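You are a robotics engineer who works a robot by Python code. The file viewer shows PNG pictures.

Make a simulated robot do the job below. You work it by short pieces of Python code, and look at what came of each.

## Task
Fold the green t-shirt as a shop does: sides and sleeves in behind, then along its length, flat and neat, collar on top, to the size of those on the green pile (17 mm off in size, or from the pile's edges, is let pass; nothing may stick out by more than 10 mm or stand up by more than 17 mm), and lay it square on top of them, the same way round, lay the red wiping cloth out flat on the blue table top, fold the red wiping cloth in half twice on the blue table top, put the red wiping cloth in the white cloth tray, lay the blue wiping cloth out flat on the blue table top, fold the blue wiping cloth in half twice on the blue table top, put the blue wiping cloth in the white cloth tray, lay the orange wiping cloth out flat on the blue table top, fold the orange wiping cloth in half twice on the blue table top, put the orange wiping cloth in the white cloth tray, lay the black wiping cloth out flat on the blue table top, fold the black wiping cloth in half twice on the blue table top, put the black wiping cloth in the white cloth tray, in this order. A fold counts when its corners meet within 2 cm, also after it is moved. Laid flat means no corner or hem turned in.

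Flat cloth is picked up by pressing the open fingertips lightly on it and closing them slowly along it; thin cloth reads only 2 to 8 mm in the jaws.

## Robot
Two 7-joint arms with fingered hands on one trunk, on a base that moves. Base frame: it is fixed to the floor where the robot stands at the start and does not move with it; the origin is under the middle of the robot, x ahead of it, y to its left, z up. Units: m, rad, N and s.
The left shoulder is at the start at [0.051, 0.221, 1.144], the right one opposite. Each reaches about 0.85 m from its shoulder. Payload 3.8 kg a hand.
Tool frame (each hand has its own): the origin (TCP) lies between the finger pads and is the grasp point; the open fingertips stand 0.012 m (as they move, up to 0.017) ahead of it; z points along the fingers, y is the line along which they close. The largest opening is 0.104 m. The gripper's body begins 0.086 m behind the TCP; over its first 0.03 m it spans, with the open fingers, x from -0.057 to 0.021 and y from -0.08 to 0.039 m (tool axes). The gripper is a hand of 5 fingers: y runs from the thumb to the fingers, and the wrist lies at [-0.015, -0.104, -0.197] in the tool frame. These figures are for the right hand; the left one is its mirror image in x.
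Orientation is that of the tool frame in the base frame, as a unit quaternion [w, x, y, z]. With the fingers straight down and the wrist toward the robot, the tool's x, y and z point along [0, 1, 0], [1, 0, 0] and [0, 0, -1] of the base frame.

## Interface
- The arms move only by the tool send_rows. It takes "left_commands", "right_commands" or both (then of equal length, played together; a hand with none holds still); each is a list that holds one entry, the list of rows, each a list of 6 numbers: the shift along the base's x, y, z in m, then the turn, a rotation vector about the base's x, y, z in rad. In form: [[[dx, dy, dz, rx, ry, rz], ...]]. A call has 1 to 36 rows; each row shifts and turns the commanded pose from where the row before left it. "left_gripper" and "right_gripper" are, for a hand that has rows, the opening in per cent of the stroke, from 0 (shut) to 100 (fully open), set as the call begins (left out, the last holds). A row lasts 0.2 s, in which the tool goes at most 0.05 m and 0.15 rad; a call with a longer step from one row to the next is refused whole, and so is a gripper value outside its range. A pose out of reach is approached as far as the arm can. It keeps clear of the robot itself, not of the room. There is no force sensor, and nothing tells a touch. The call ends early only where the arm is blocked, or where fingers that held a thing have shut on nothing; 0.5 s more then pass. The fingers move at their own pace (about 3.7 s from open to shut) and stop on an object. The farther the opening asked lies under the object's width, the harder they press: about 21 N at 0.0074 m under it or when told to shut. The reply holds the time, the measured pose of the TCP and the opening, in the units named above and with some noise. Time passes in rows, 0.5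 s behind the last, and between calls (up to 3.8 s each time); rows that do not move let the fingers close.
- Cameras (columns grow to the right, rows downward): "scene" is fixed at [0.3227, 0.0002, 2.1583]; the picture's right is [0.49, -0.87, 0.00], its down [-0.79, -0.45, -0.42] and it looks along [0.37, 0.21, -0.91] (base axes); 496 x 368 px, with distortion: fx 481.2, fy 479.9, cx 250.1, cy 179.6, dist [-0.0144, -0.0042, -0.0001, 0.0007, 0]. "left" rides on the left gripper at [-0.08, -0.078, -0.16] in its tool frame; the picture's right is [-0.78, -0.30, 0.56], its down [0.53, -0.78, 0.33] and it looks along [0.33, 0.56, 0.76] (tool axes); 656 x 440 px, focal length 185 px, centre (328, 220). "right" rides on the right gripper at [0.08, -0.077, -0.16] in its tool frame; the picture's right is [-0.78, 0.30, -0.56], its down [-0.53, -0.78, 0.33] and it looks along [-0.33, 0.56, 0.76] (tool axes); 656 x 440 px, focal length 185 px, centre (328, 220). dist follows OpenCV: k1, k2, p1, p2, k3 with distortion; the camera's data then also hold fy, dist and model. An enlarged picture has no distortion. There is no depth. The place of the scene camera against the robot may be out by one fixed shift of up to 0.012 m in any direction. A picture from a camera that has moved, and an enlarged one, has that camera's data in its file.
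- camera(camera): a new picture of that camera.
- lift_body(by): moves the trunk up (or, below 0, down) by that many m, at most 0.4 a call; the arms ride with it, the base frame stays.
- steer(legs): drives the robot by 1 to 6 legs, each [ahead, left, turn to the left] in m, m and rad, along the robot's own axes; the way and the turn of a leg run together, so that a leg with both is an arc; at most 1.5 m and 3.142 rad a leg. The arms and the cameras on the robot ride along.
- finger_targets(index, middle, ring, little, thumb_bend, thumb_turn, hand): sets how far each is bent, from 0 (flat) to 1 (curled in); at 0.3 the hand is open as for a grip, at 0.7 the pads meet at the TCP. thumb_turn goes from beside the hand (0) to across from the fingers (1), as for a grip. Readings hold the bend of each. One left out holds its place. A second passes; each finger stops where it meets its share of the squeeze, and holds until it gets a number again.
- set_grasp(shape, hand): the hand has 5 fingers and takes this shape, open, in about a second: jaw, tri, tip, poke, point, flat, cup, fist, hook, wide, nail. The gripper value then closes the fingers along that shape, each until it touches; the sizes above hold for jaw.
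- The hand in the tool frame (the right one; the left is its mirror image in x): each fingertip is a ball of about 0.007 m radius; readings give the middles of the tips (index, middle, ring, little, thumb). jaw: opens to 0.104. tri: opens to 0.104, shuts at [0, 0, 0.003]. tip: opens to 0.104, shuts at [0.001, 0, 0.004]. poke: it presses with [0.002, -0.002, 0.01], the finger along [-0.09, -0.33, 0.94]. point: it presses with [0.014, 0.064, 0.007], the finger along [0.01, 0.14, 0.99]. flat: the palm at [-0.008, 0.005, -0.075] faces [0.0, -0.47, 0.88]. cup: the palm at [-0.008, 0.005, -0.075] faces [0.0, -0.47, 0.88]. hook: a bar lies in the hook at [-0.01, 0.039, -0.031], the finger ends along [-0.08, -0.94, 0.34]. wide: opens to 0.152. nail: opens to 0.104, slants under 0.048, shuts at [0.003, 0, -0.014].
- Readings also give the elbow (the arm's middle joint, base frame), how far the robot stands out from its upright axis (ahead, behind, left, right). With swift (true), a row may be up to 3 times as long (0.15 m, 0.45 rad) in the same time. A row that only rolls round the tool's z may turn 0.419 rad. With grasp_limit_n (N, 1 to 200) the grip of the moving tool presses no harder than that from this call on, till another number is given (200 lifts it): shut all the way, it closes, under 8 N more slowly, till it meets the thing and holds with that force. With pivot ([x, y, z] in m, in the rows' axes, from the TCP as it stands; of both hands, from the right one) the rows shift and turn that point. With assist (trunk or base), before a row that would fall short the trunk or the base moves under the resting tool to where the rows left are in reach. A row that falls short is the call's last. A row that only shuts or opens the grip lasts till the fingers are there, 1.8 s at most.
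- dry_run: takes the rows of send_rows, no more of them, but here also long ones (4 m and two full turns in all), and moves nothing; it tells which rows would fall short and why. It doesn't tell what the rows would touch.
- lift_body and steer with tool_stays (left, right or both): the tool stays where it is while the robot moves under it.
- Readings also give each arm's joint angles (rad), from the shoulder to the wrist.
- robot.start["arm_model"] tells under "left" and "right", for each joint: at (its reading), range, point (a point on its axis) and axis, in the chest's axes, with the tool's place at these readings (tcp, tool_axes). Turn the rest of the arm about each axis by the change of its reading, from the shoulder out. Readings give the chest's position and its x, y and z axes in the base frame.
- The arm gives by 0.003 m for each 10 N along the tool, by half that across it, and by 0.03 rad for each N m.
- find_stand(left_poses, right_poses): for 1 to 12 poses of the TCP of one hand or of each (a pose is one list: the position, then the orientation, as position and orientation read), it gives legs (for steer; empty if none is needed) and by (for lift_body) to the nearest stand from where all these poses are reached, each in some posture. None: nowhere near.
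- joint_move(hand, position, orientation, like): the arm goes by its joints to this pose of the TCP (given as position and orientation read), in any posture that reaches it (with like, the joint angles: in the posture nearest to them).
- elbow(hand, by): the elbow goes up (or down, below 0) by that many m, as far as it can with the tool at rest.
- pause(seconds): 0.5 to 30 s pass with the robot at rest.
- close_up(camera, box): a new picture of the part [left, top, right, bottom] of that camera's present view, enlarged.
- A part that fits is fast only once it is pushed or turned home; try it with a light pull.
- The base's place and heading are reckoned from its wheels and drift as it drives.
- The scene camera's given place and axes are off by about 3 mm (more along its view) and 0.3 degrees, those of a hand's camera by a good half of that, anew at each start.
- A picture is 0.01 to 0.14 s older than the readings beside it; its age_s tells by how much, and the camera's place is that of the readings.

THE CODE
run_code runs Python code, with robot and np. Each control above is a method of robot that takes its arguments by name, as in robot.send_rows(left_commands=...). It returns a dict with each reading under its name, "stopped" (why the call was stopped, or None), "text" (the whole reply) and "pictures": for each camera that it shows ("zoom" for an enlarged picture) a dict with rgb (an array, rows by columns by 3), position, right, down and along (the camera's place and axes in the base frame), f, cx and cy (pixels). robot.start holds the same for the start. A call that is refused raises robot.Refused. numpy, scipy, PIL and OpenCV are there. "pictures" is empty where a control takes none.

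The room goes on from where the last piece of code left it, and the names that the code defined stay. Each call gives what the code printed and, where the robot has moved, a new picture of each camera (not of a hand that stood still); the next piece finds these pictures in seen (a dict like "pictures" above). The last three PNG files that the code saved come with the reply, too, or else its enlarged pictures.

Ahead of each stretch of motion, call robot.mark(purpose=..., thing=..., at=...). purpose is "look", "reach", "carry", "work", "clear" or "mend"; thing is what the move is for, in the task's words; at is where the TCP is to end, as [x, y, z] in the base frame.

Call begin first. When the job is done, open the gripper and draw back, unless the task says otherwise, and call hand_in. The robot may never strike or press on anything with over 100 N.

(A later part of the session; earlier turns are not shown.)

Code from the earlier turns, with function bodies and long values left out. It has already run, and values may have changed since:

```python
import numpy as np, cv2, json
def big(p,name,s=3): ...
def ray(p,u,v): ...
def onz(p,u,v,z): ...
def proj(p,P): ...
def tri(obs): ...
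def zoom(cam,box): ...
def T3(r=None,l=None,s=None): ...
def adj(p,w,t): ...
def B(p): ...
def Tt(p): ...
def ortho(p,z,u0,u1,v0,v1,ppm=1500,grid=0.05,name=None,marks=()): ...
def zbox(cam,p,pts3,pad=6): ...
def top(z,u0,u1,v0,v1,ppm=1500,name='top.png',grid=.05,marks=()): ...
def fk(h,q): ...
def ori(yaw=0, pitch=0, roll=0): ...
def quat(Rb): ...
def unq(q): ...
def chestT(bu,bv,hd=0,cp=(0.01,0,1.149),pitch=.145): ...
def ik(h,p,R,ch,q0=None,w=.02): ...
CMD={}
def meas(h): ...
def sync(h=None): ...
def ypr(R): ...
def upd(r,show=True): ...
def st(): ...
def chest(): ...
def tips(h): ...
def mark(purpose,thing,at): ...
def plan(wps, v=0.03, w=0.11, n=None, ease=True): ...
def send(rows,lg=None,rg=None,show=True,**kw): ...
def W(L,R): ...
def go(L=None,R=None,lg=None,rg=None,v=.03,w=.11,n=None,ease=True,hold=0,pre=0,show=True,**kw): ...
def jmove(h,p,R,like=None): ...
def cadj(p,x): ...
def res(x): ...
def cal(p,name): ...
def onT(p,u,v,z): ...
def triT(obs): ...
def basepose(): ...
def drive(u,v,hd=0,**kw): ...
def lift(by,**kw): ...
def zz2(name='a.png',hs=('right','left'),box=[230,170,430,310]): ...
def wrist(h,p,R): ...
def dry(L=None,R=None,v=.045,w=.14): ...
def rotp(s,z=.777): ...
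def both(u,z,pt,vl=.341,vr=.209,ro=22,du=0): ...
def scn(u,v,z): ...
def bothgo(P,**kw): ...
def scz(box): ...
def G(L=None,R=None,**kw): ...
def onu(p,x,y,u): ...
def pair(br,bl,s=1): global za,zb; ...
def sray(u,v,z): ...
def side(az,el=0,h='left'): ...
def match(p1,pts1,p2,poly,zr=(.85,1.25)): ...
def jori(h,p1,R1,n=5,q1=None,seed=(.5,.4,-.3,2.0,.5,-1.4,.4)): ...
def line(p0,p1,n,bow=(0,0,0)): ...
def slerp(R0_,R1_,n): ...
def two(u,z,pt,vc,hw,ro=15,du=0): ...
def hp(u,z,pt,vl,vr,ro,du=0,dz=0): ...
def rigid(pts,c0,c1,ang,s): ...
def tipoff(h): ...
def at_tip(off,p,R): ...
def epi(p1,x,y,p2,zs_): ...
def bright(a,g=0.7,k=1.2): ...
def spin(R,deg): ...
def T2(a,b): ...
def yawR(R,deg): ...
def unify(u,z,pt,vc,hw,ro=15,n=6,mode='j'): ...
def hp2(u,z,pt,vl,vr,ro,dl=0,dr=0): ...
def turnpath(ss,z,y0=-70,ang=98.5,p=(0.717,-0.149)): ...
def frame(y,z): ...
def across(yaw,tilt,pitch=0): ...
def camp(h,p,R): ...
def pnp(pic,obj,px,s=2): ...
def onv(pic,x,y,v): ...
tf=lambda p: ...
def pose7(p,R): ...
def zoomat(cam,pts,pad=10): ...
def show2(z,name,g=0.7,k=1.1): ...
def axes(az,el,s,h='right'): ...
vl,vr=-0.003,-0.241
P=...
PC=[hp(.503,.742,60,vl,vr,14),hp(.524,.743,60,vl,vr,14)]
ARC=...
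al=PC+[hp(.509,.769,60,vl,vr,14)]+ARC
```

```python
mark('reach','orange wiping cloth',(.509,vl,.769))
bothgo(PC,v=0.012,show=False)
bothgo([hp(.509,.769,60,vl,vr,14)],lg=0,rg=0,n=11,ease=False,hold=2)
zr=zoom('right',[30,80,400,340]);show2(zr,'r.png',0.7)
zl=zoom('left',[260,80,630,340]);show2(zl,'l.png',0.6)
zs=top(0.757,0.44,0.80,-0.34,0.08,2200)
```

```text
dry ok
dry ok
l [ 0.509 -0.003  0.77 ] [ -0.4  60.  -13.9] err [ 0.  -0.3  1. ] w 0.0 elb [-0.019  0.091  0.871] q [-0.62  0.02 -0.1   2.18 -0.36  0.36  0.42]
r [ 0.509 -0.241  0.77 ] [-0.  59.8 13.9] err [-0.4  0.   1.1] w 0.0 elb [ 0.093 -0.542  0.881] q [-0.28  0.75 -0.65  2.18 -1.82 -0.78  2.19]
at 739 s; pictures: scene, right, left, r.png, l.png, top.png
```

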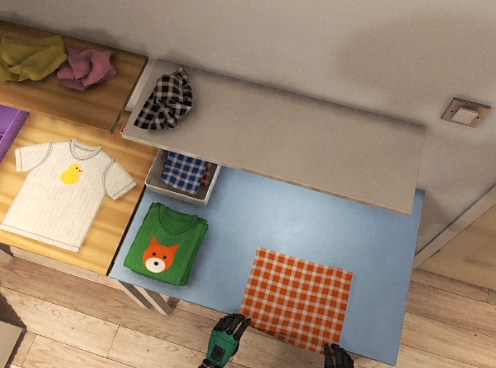

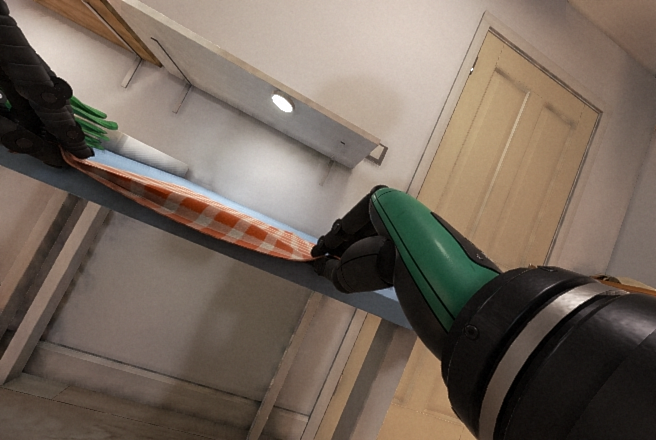

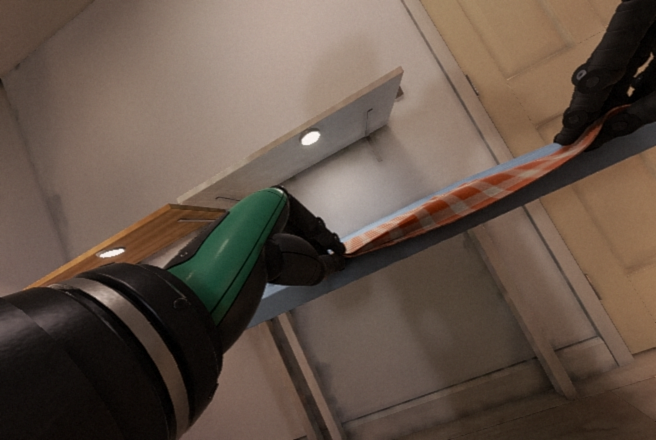

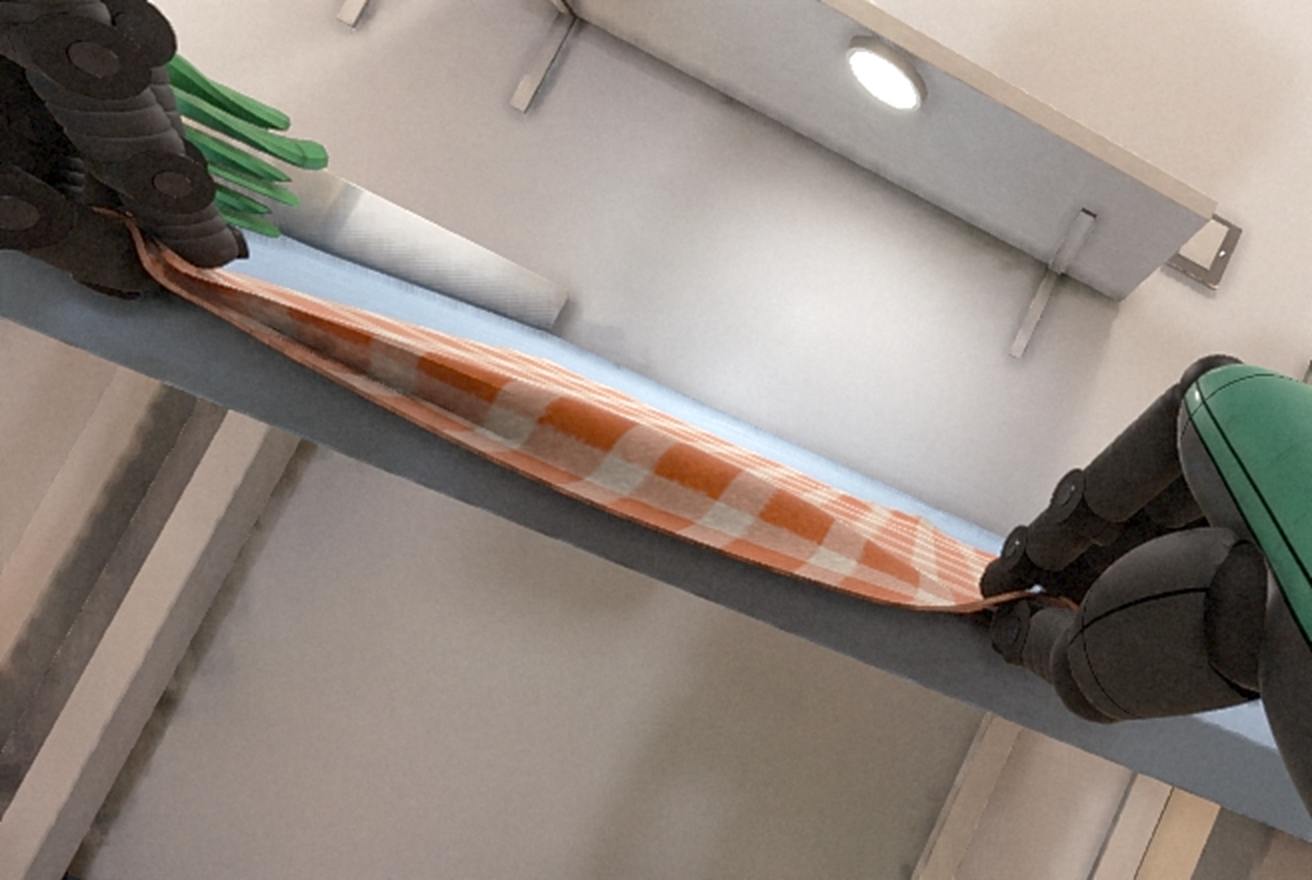

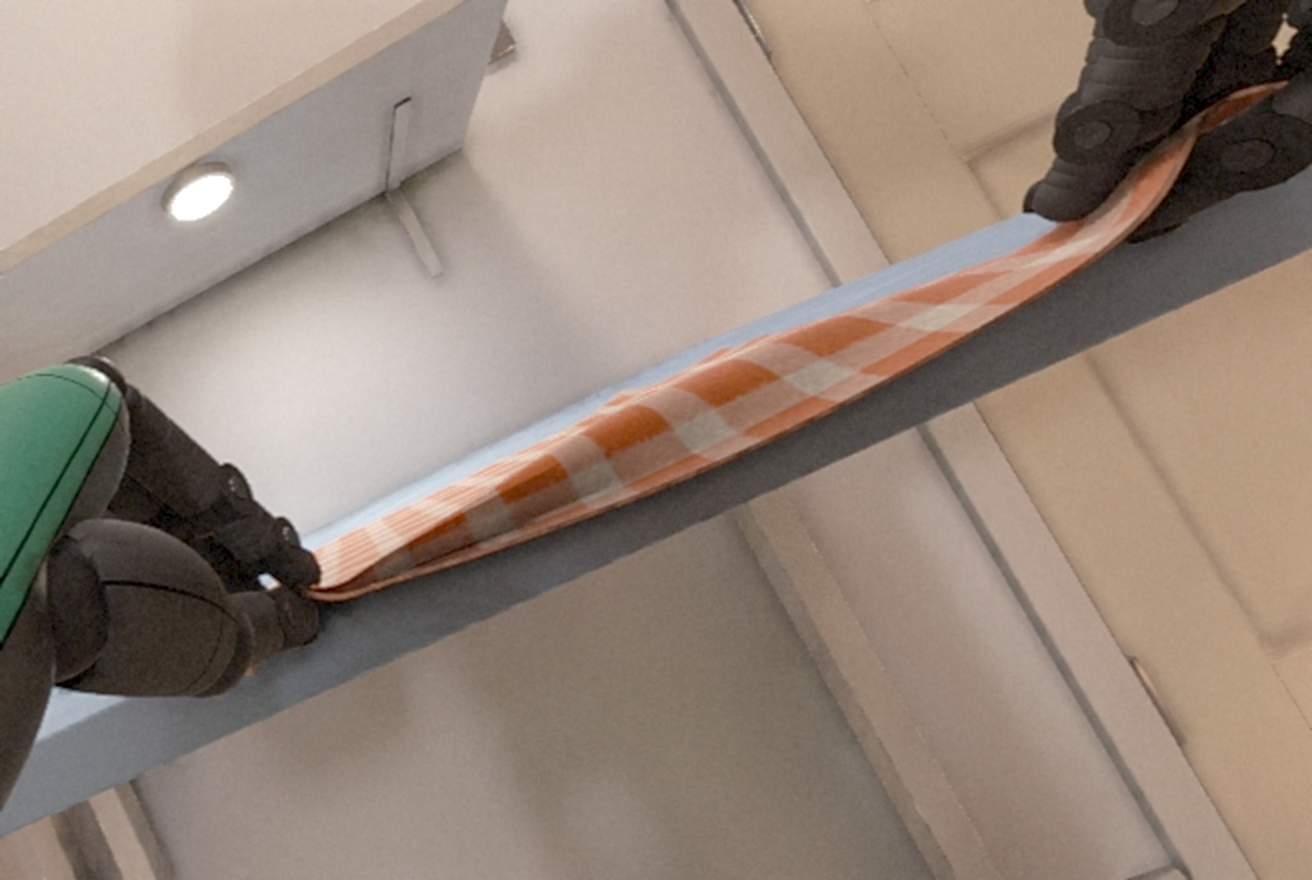

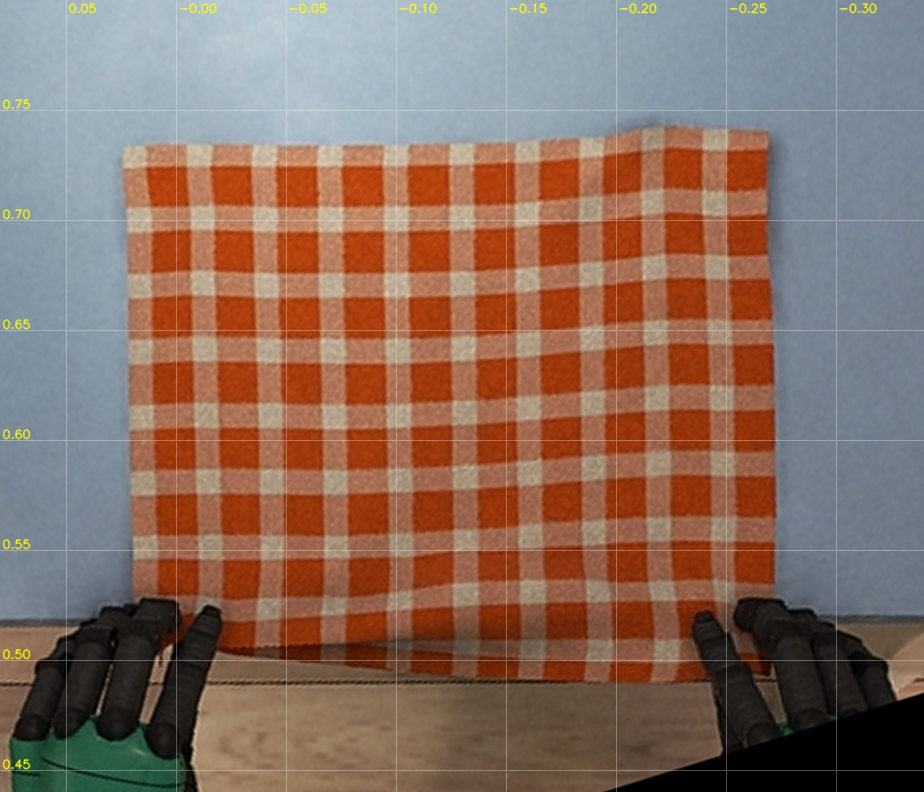

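```python
zr=zoom('right',[20,110,150,210]);show2(zr,'r.png',0.55,1.2)
zl=zoom('left',[300,220,390,300]);show2(zl,'l.png',0.5,1.2)
zs=top(0.765,0.46,0.56,-0.08,0.06,6000)
print(np.round(tips('left'),3))
```

```text
[[ 0.514 -0.011  0.771]
 [ 0.517  0.007  0.769]
 [ 0.516  0.024  0.768]
 [ 0.508  0.04   0.771]
 [ 0.509 -0.003  0.761]]
at 739 s; pictures: r.png, l.png, top.png
```

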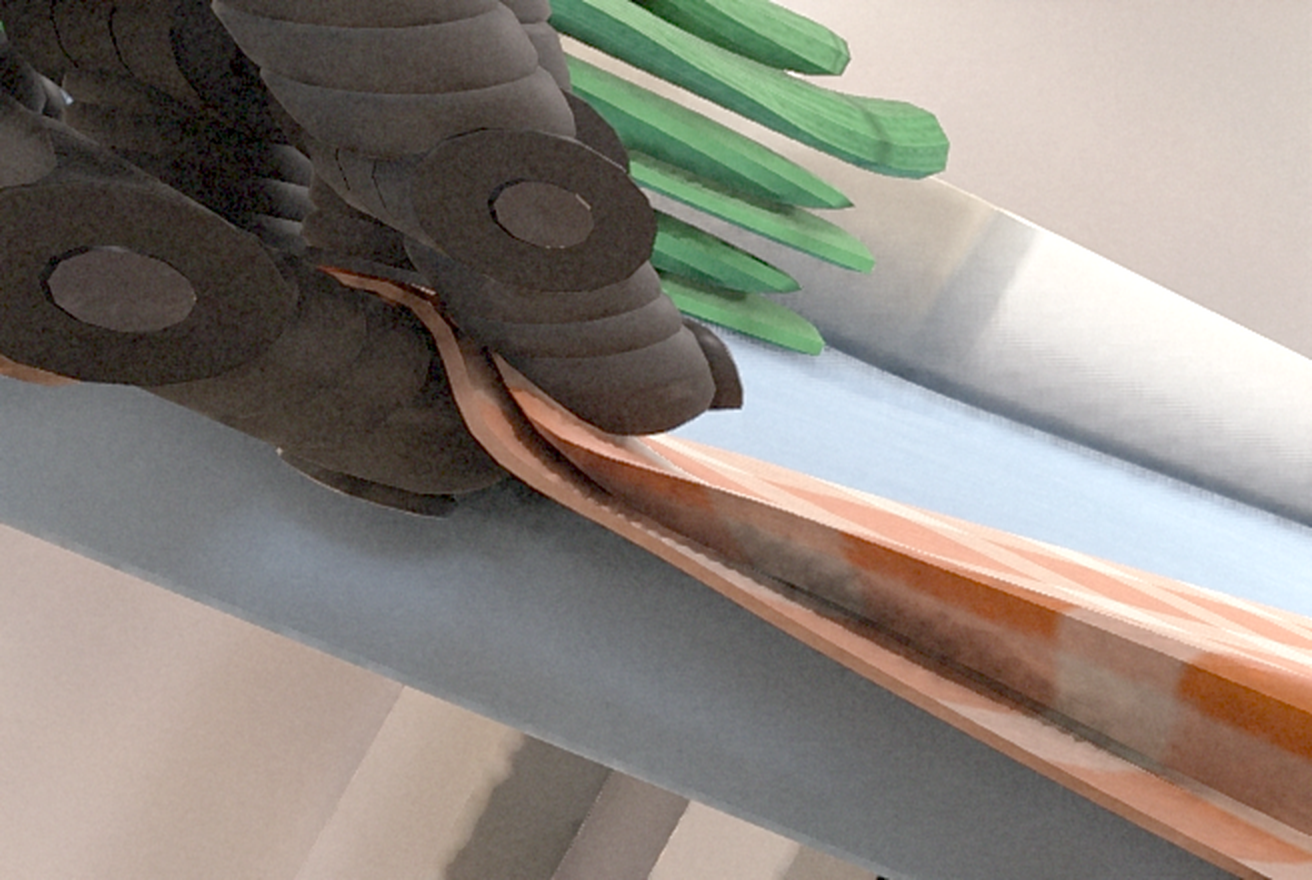

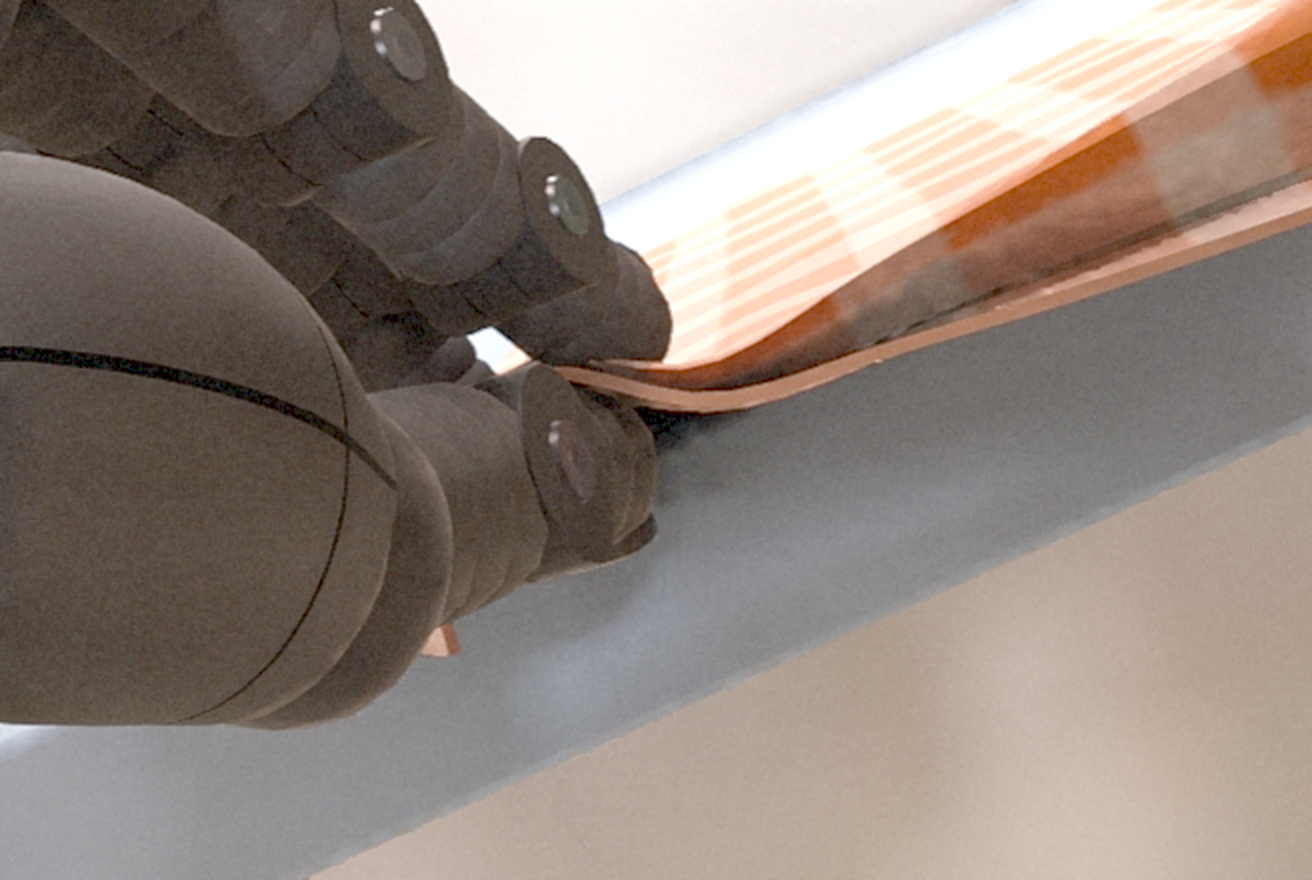

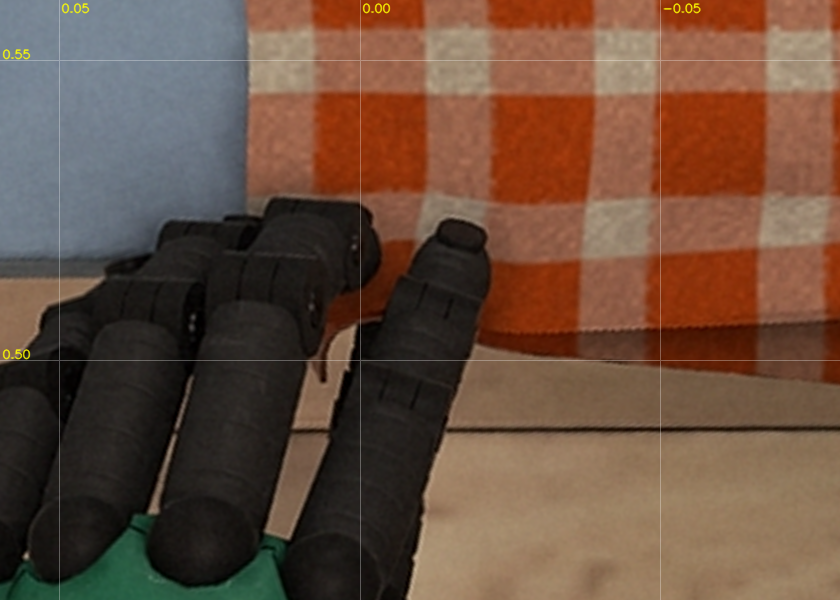

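```python
Rl=CMD['left'][1]
mark('mend','orange wiping cloth',(.502,vl,.774))
go(L=[((.511,vl,.775),Rl),((.501,vl,.773),Rl)],lg=18,v=0.006,pre=1,hold=1)
zr=zoom('right',[0,100,150,220]);show2(zr,'r.png',0.55,1.2)
zl=zoom('left',[300,210,400,300]);show2(zl,'l.png',0.5,1.2)
zs=top(0.765,0.45,0.56,-0.08,0.06,6000)
print(np.round(tips('left'),3))
```

```text
l [ 0.502 -0.003  0.774] [ -0.4  59.9 -13.8] err [ 0.7 -0.4  0.7] w 0.0182 elb [-0.025  0.09   0.878] q [-0.65  0.02 -0.1   2.21 -0.36  0.37  0.42]
r [ 0.509 -0.241  0.77 ] [-0.  59.8 13.9] err [-0.4 -0.1  1. ] w 0.0 elb [ 0.093 -0.542  0.881] q [-0.28  0.75 -0.65  2.18 -1.82 -0.78  2.19]
[[ 0.512 -0.01   0.786]
 [ 0.515  0.006  0.784]
 [ 0.516  0.024  0.784]
 [ 0.51   0.041  0.791]
 [ 0.495 -0.004  0.756]]
at 741 s; pictures: scene, left, r.png, l.png, top.png
```

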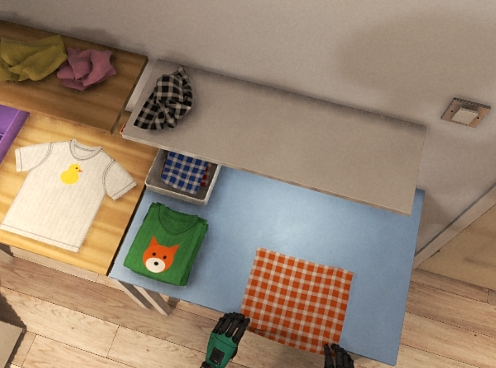

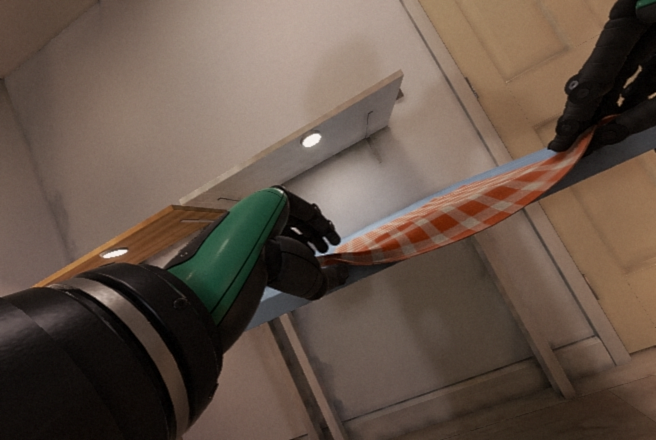

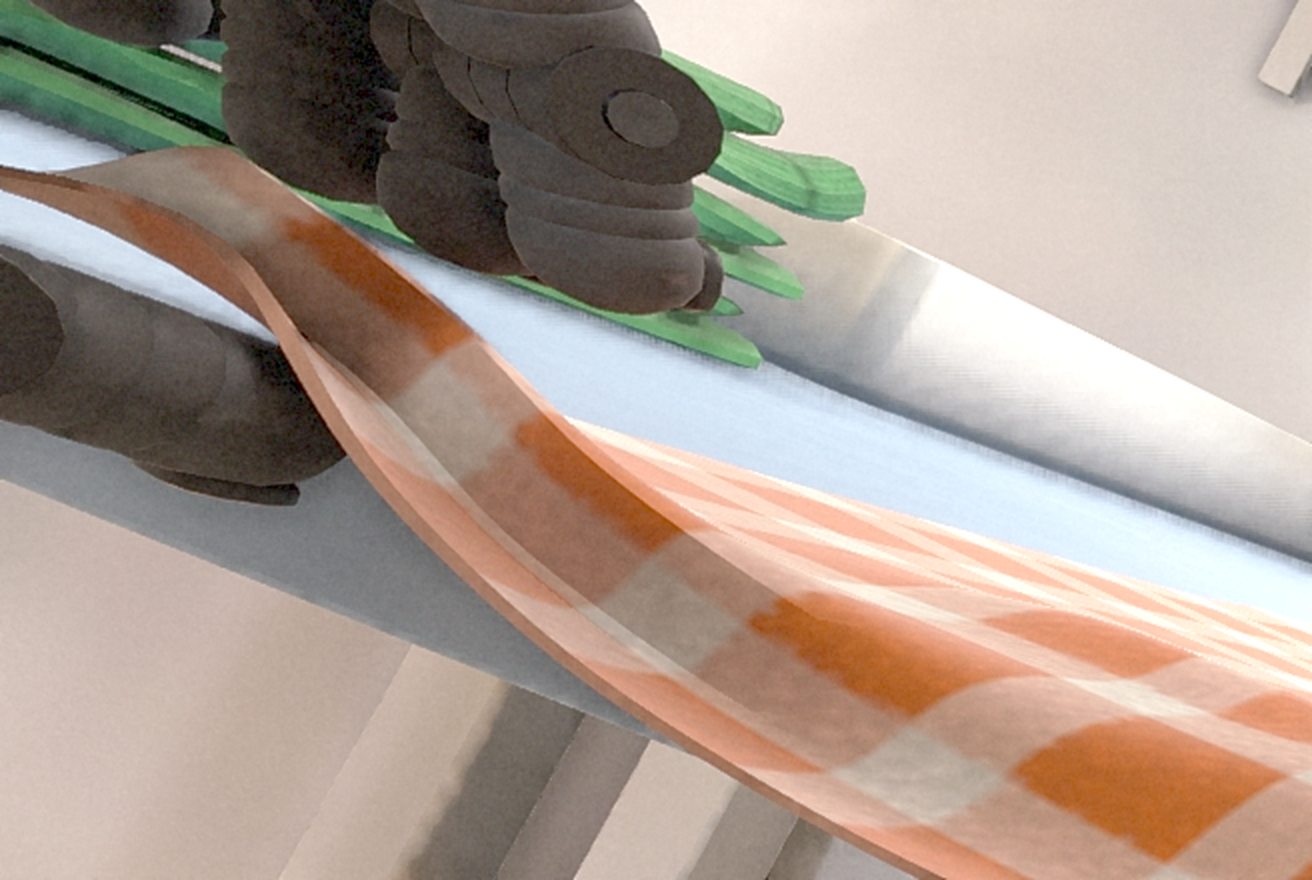

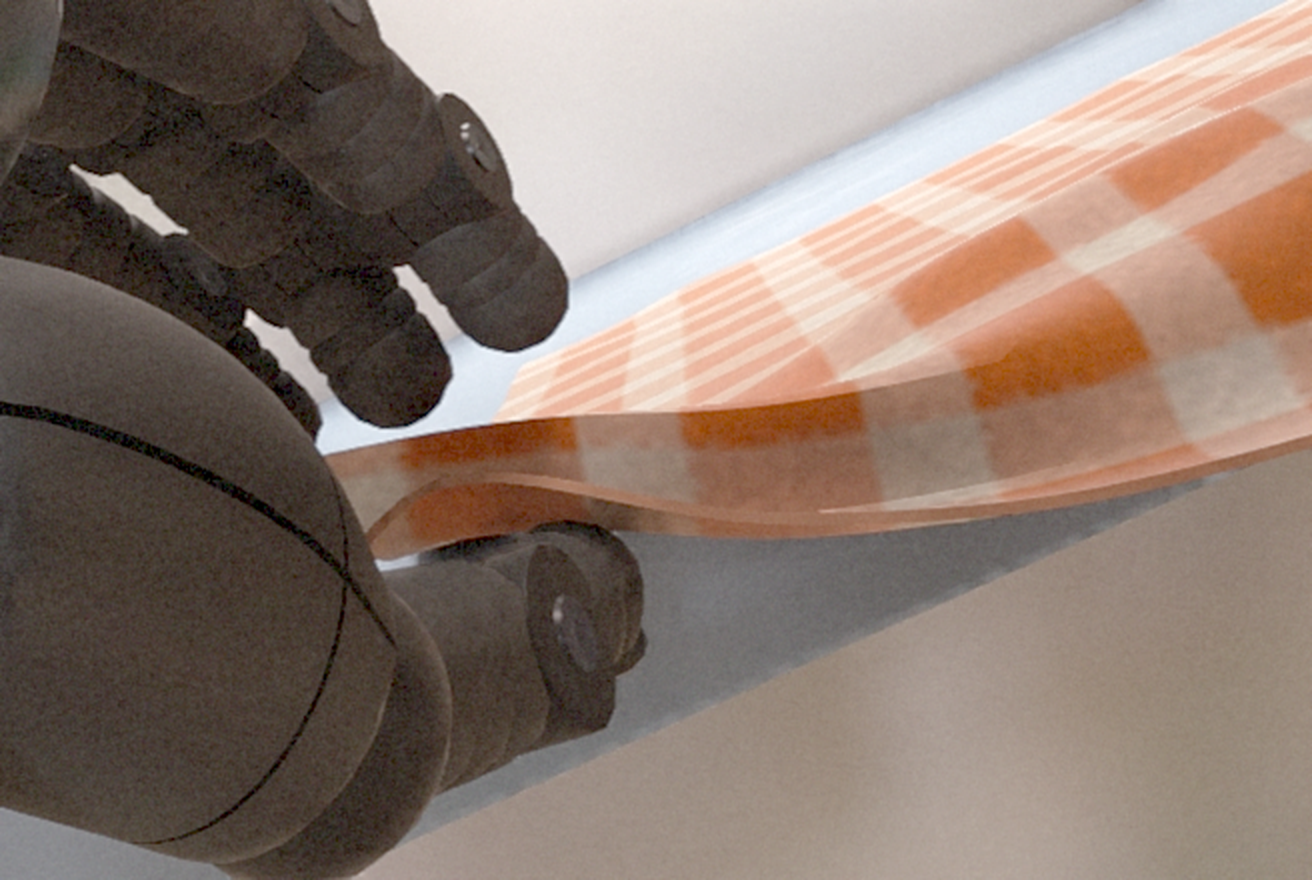

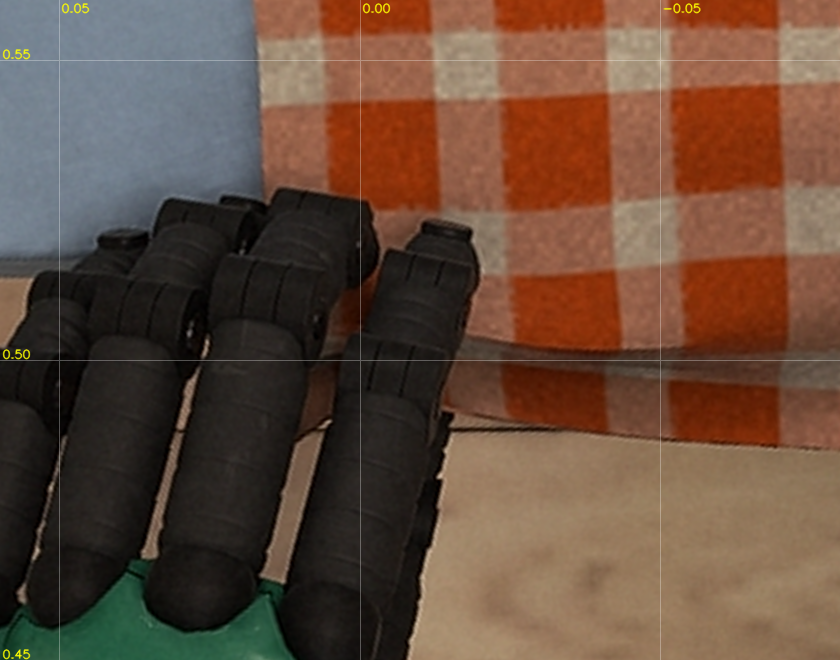

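```python
mark('mend','orange wiping cloth',(.524,vl,.735))
go(L=[((.500,vl,.757),Rl),((.506,vl,.745),Rl)],lg=58,n=7,ease=False,hold=1,show=False)
zr=zoom('right',[0,100,170,240]);show2(zr,'r.png',0.55,1.2)
zl=zoom('left',[290,200,420,310]);show2(zl,'l.png',0.5,1.2)
zs=top(0.76,0.45,0.58,-0.10,0.06,5000)
print(np.round(tips('left'),3))
```

```text
[[ 0.526 -0.01   0.777]
 [ 0.531  0.006  0.775]
 [ 0.53   0.024  0.775]
 [ 0.525  0.041  0.781]
 [ 0.489 -0.003  0.712]]
at 743 s; pictures: scene, left, r.png, l.png, top.png
```

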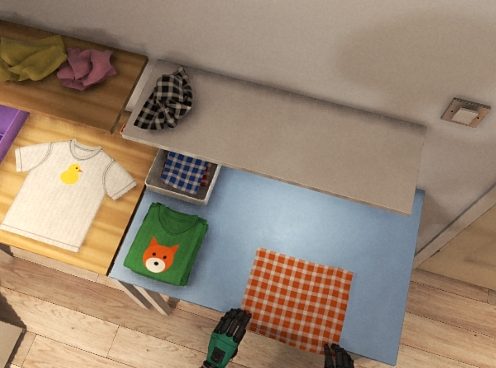

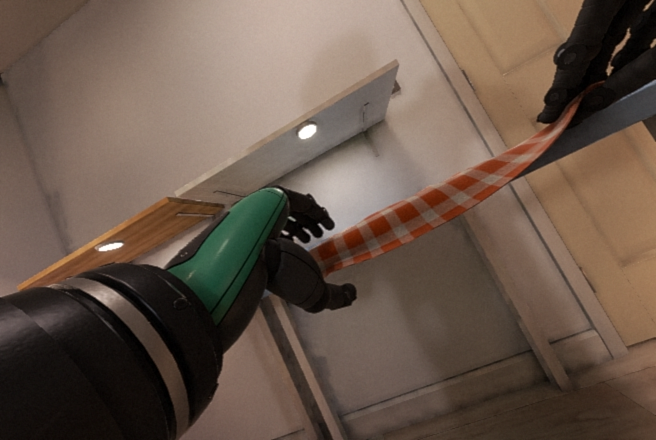

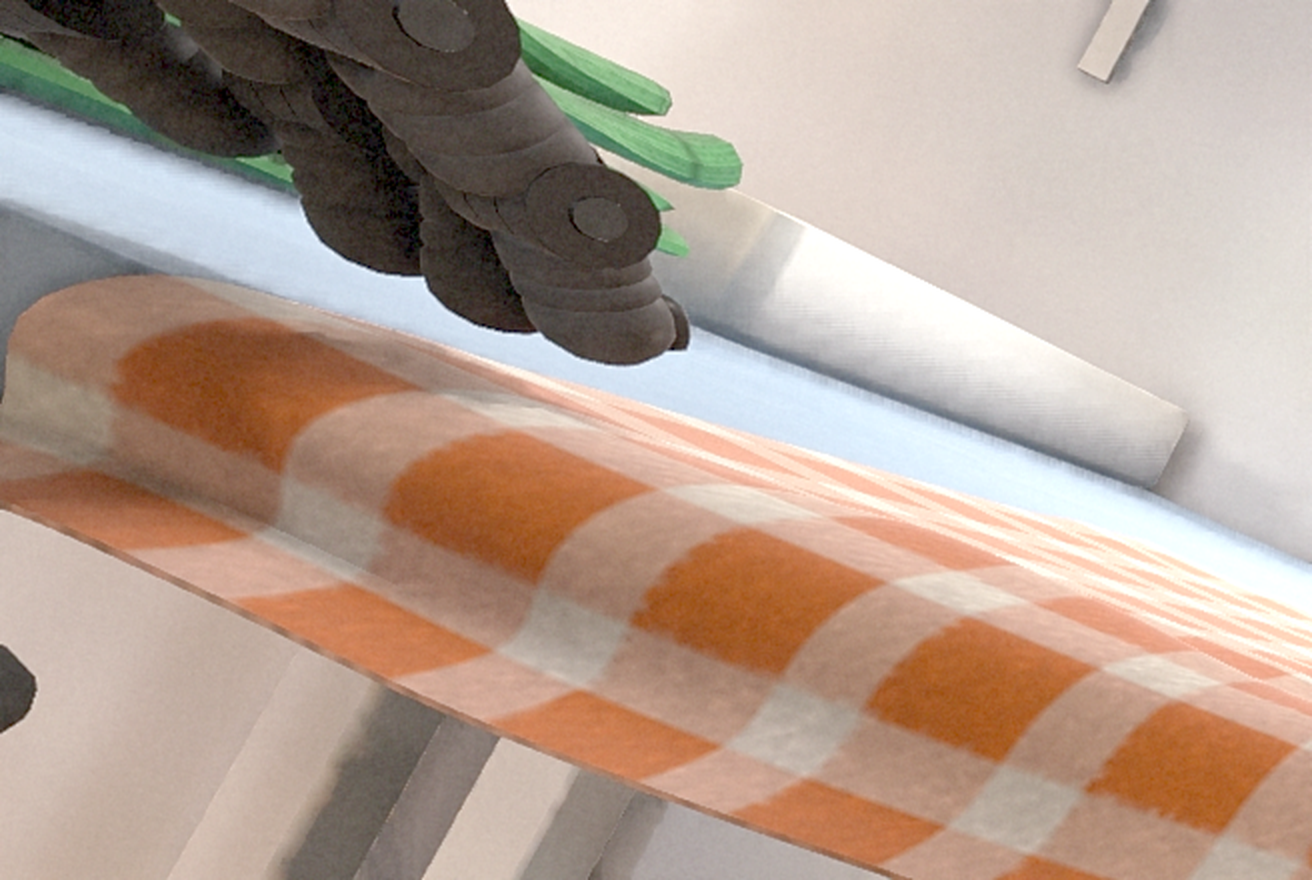

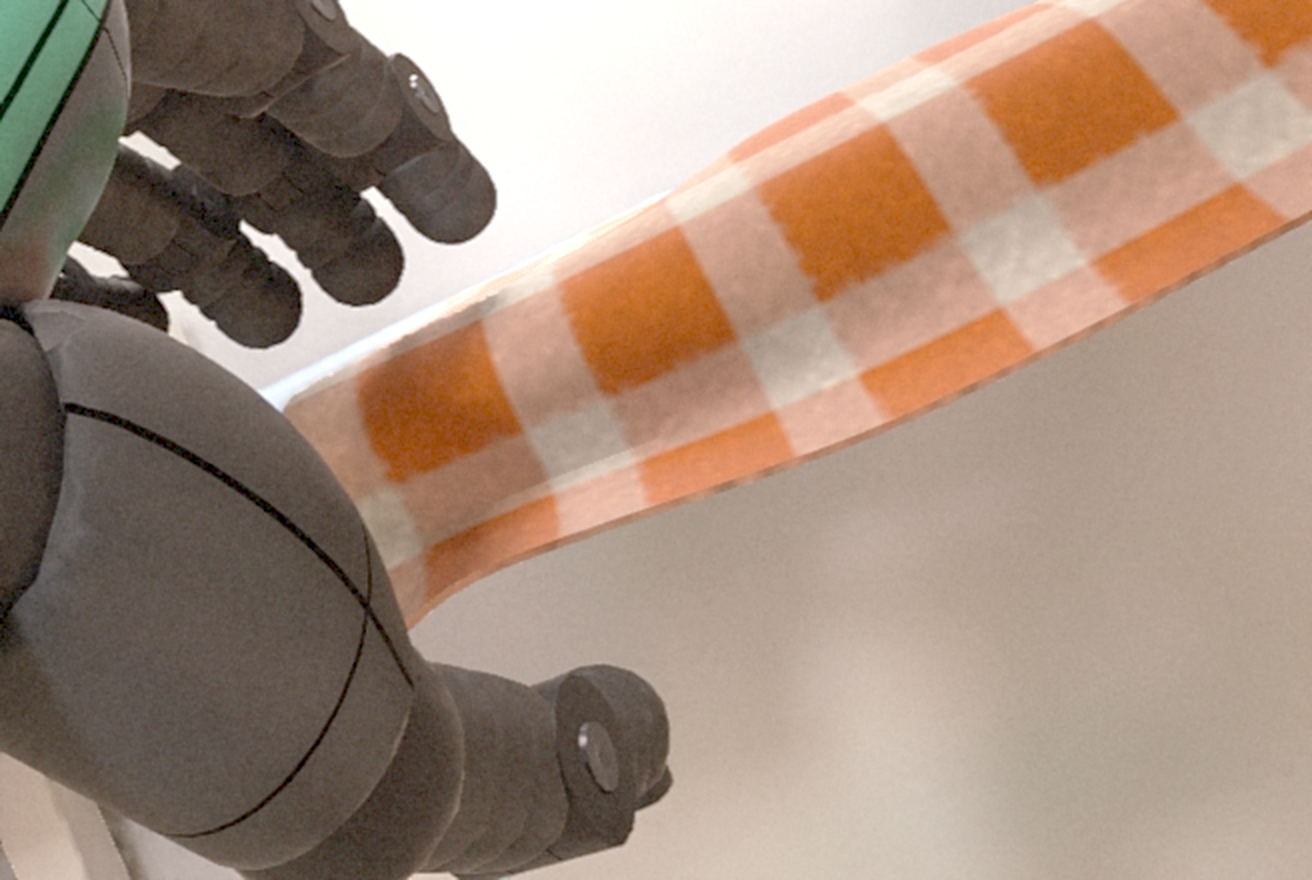

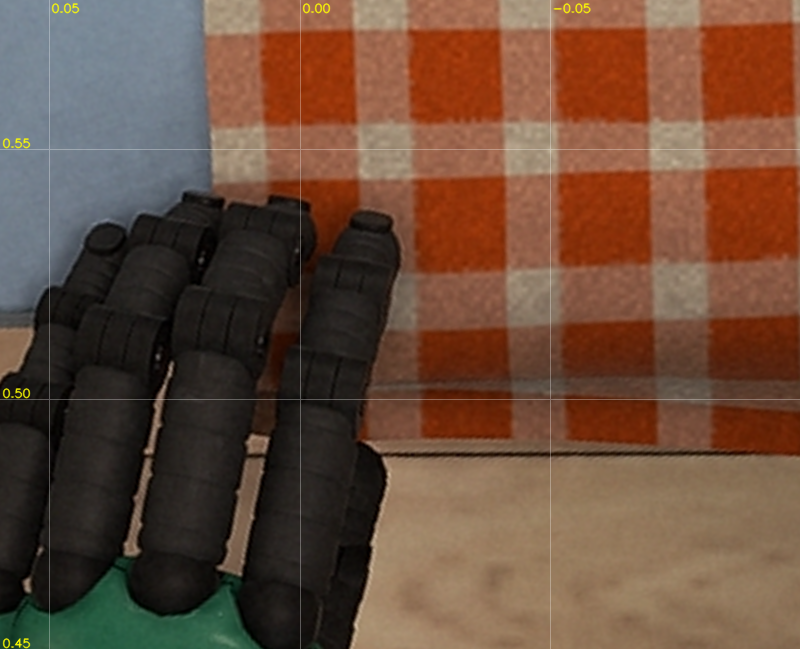

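```python
go(L=[((.505,vl,.735),Rl),((.523,vl,.735),Rl),((.524,vl,.743),Rl)],v=0.007,show=False)
zr=zoom('right',[0,100,170,240]);show2(zr,'r.png',0.55,1.2)
zs=top(0.76,0.45,0.62,-0.12,0.06,4500)
print(np.round(tips('left'),3))
```

```text
[[ 0.545 -0.01   0.775]
 [ 0.547  0.006  0.771]
 [ 0.548  0.024  0.772]
 [ 0.543  0.041  0.778]
 [ 0.507 -0.003  0.709]]
at 746 s; pictures: scene, left, r.png, top.png
```

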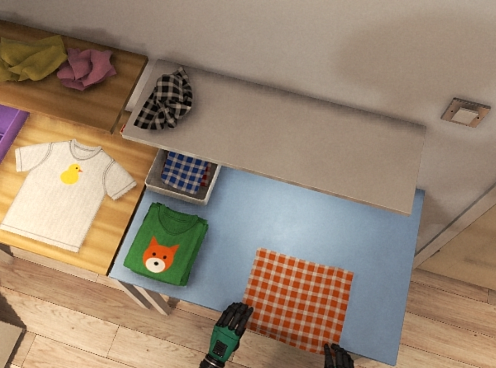

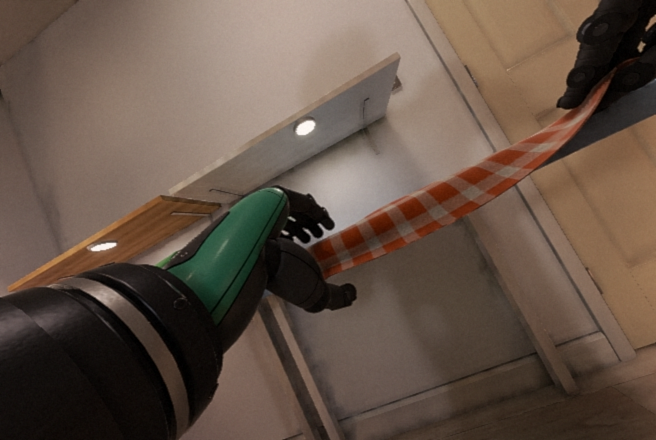

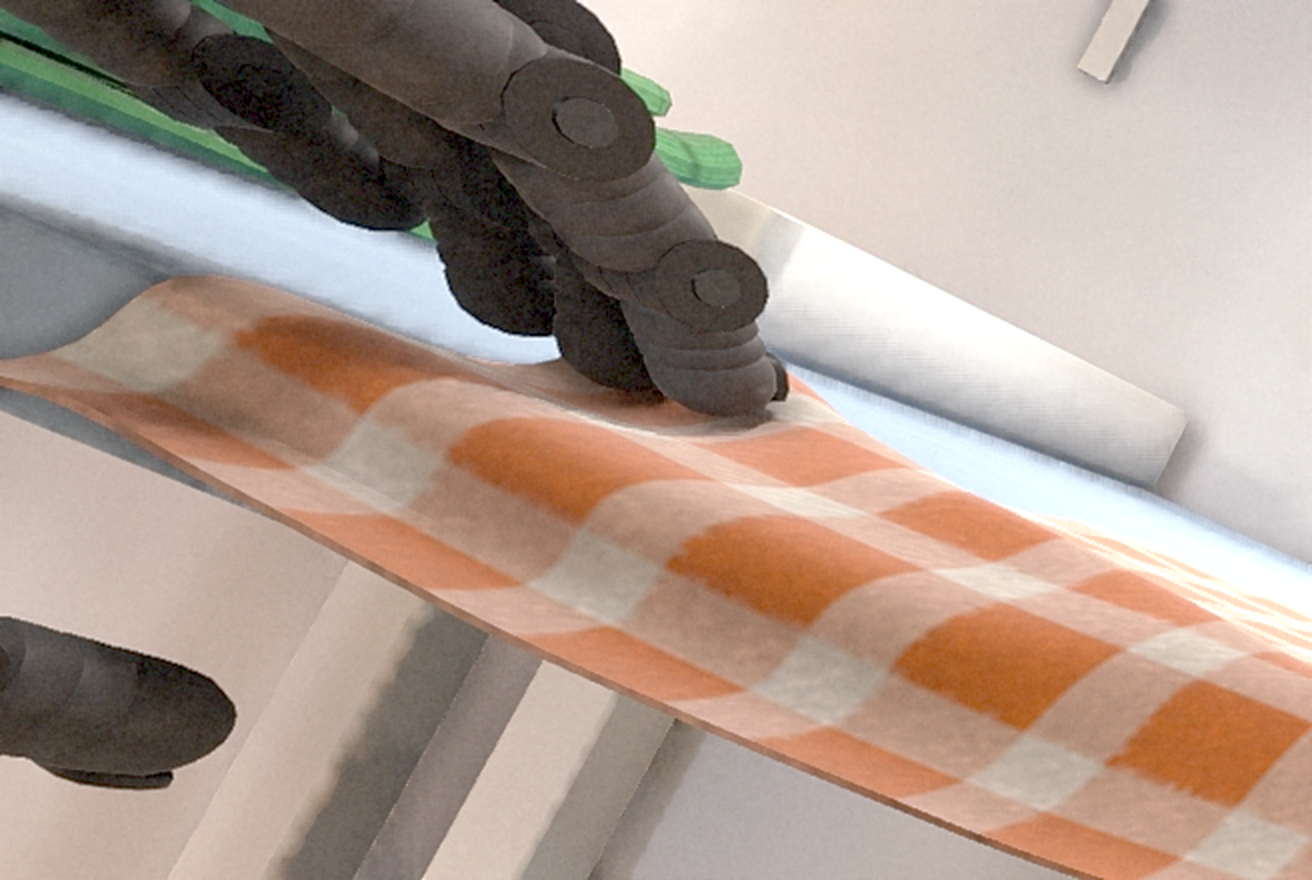

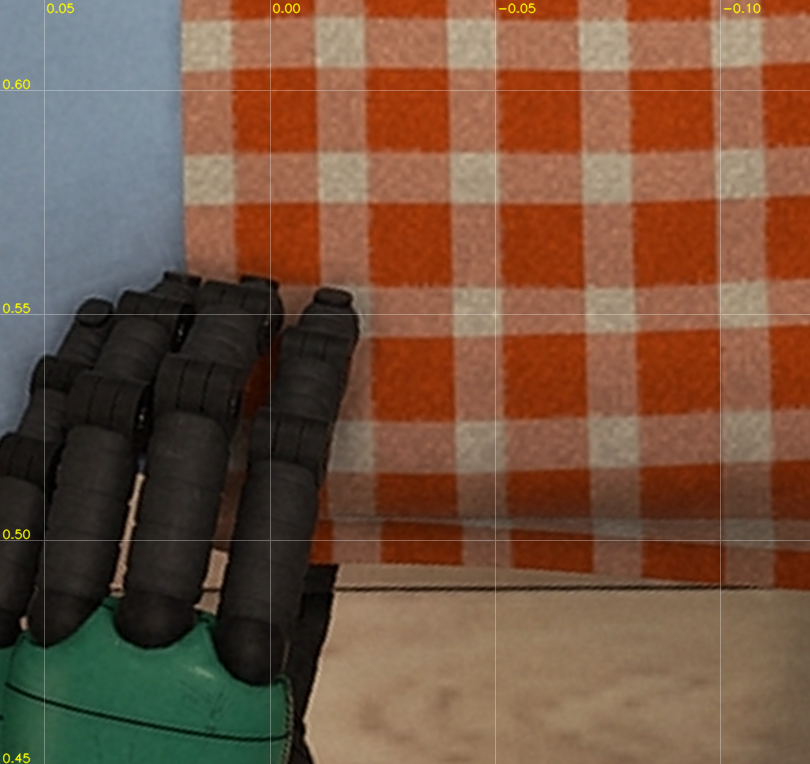

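```python
go(L=[((.494,vl,.770),Rl)],lg=0,n=10,ease=False,hold=3)
zr=zoom('right',[0,100,170,240]);show2(zr,'r.png',0.55,1.2)
zl=zoom('left',[300,210,400,300]);show2(zl,'l.png',0.5,1.2)
zs=top(0.76,0.44,0.78,-0.32,0.07,2400)
```

```text
l [ 0.494 -0.003  0.77 ] [ -0.3  59.8 -13.9] err [0.4 0.  0.5] w 0.0 elb [-0.03   0.09   0.882] q [-0.67  0.02 -0.1   2.2  -0.35  0.39  0.4 ]
r [ 0.509 -0.241  0.77 ] [-0.  59.8 13.9] err [-0.4 -0.1  1. ] w 0.0 elb [ 0.093 -0.542  0.881] q [-0.28  0.75 -0.65  2.18 -1.82 -0.78  2.19]
at 749 s; pictures: scene, left, r.png, l.png, top.png
```

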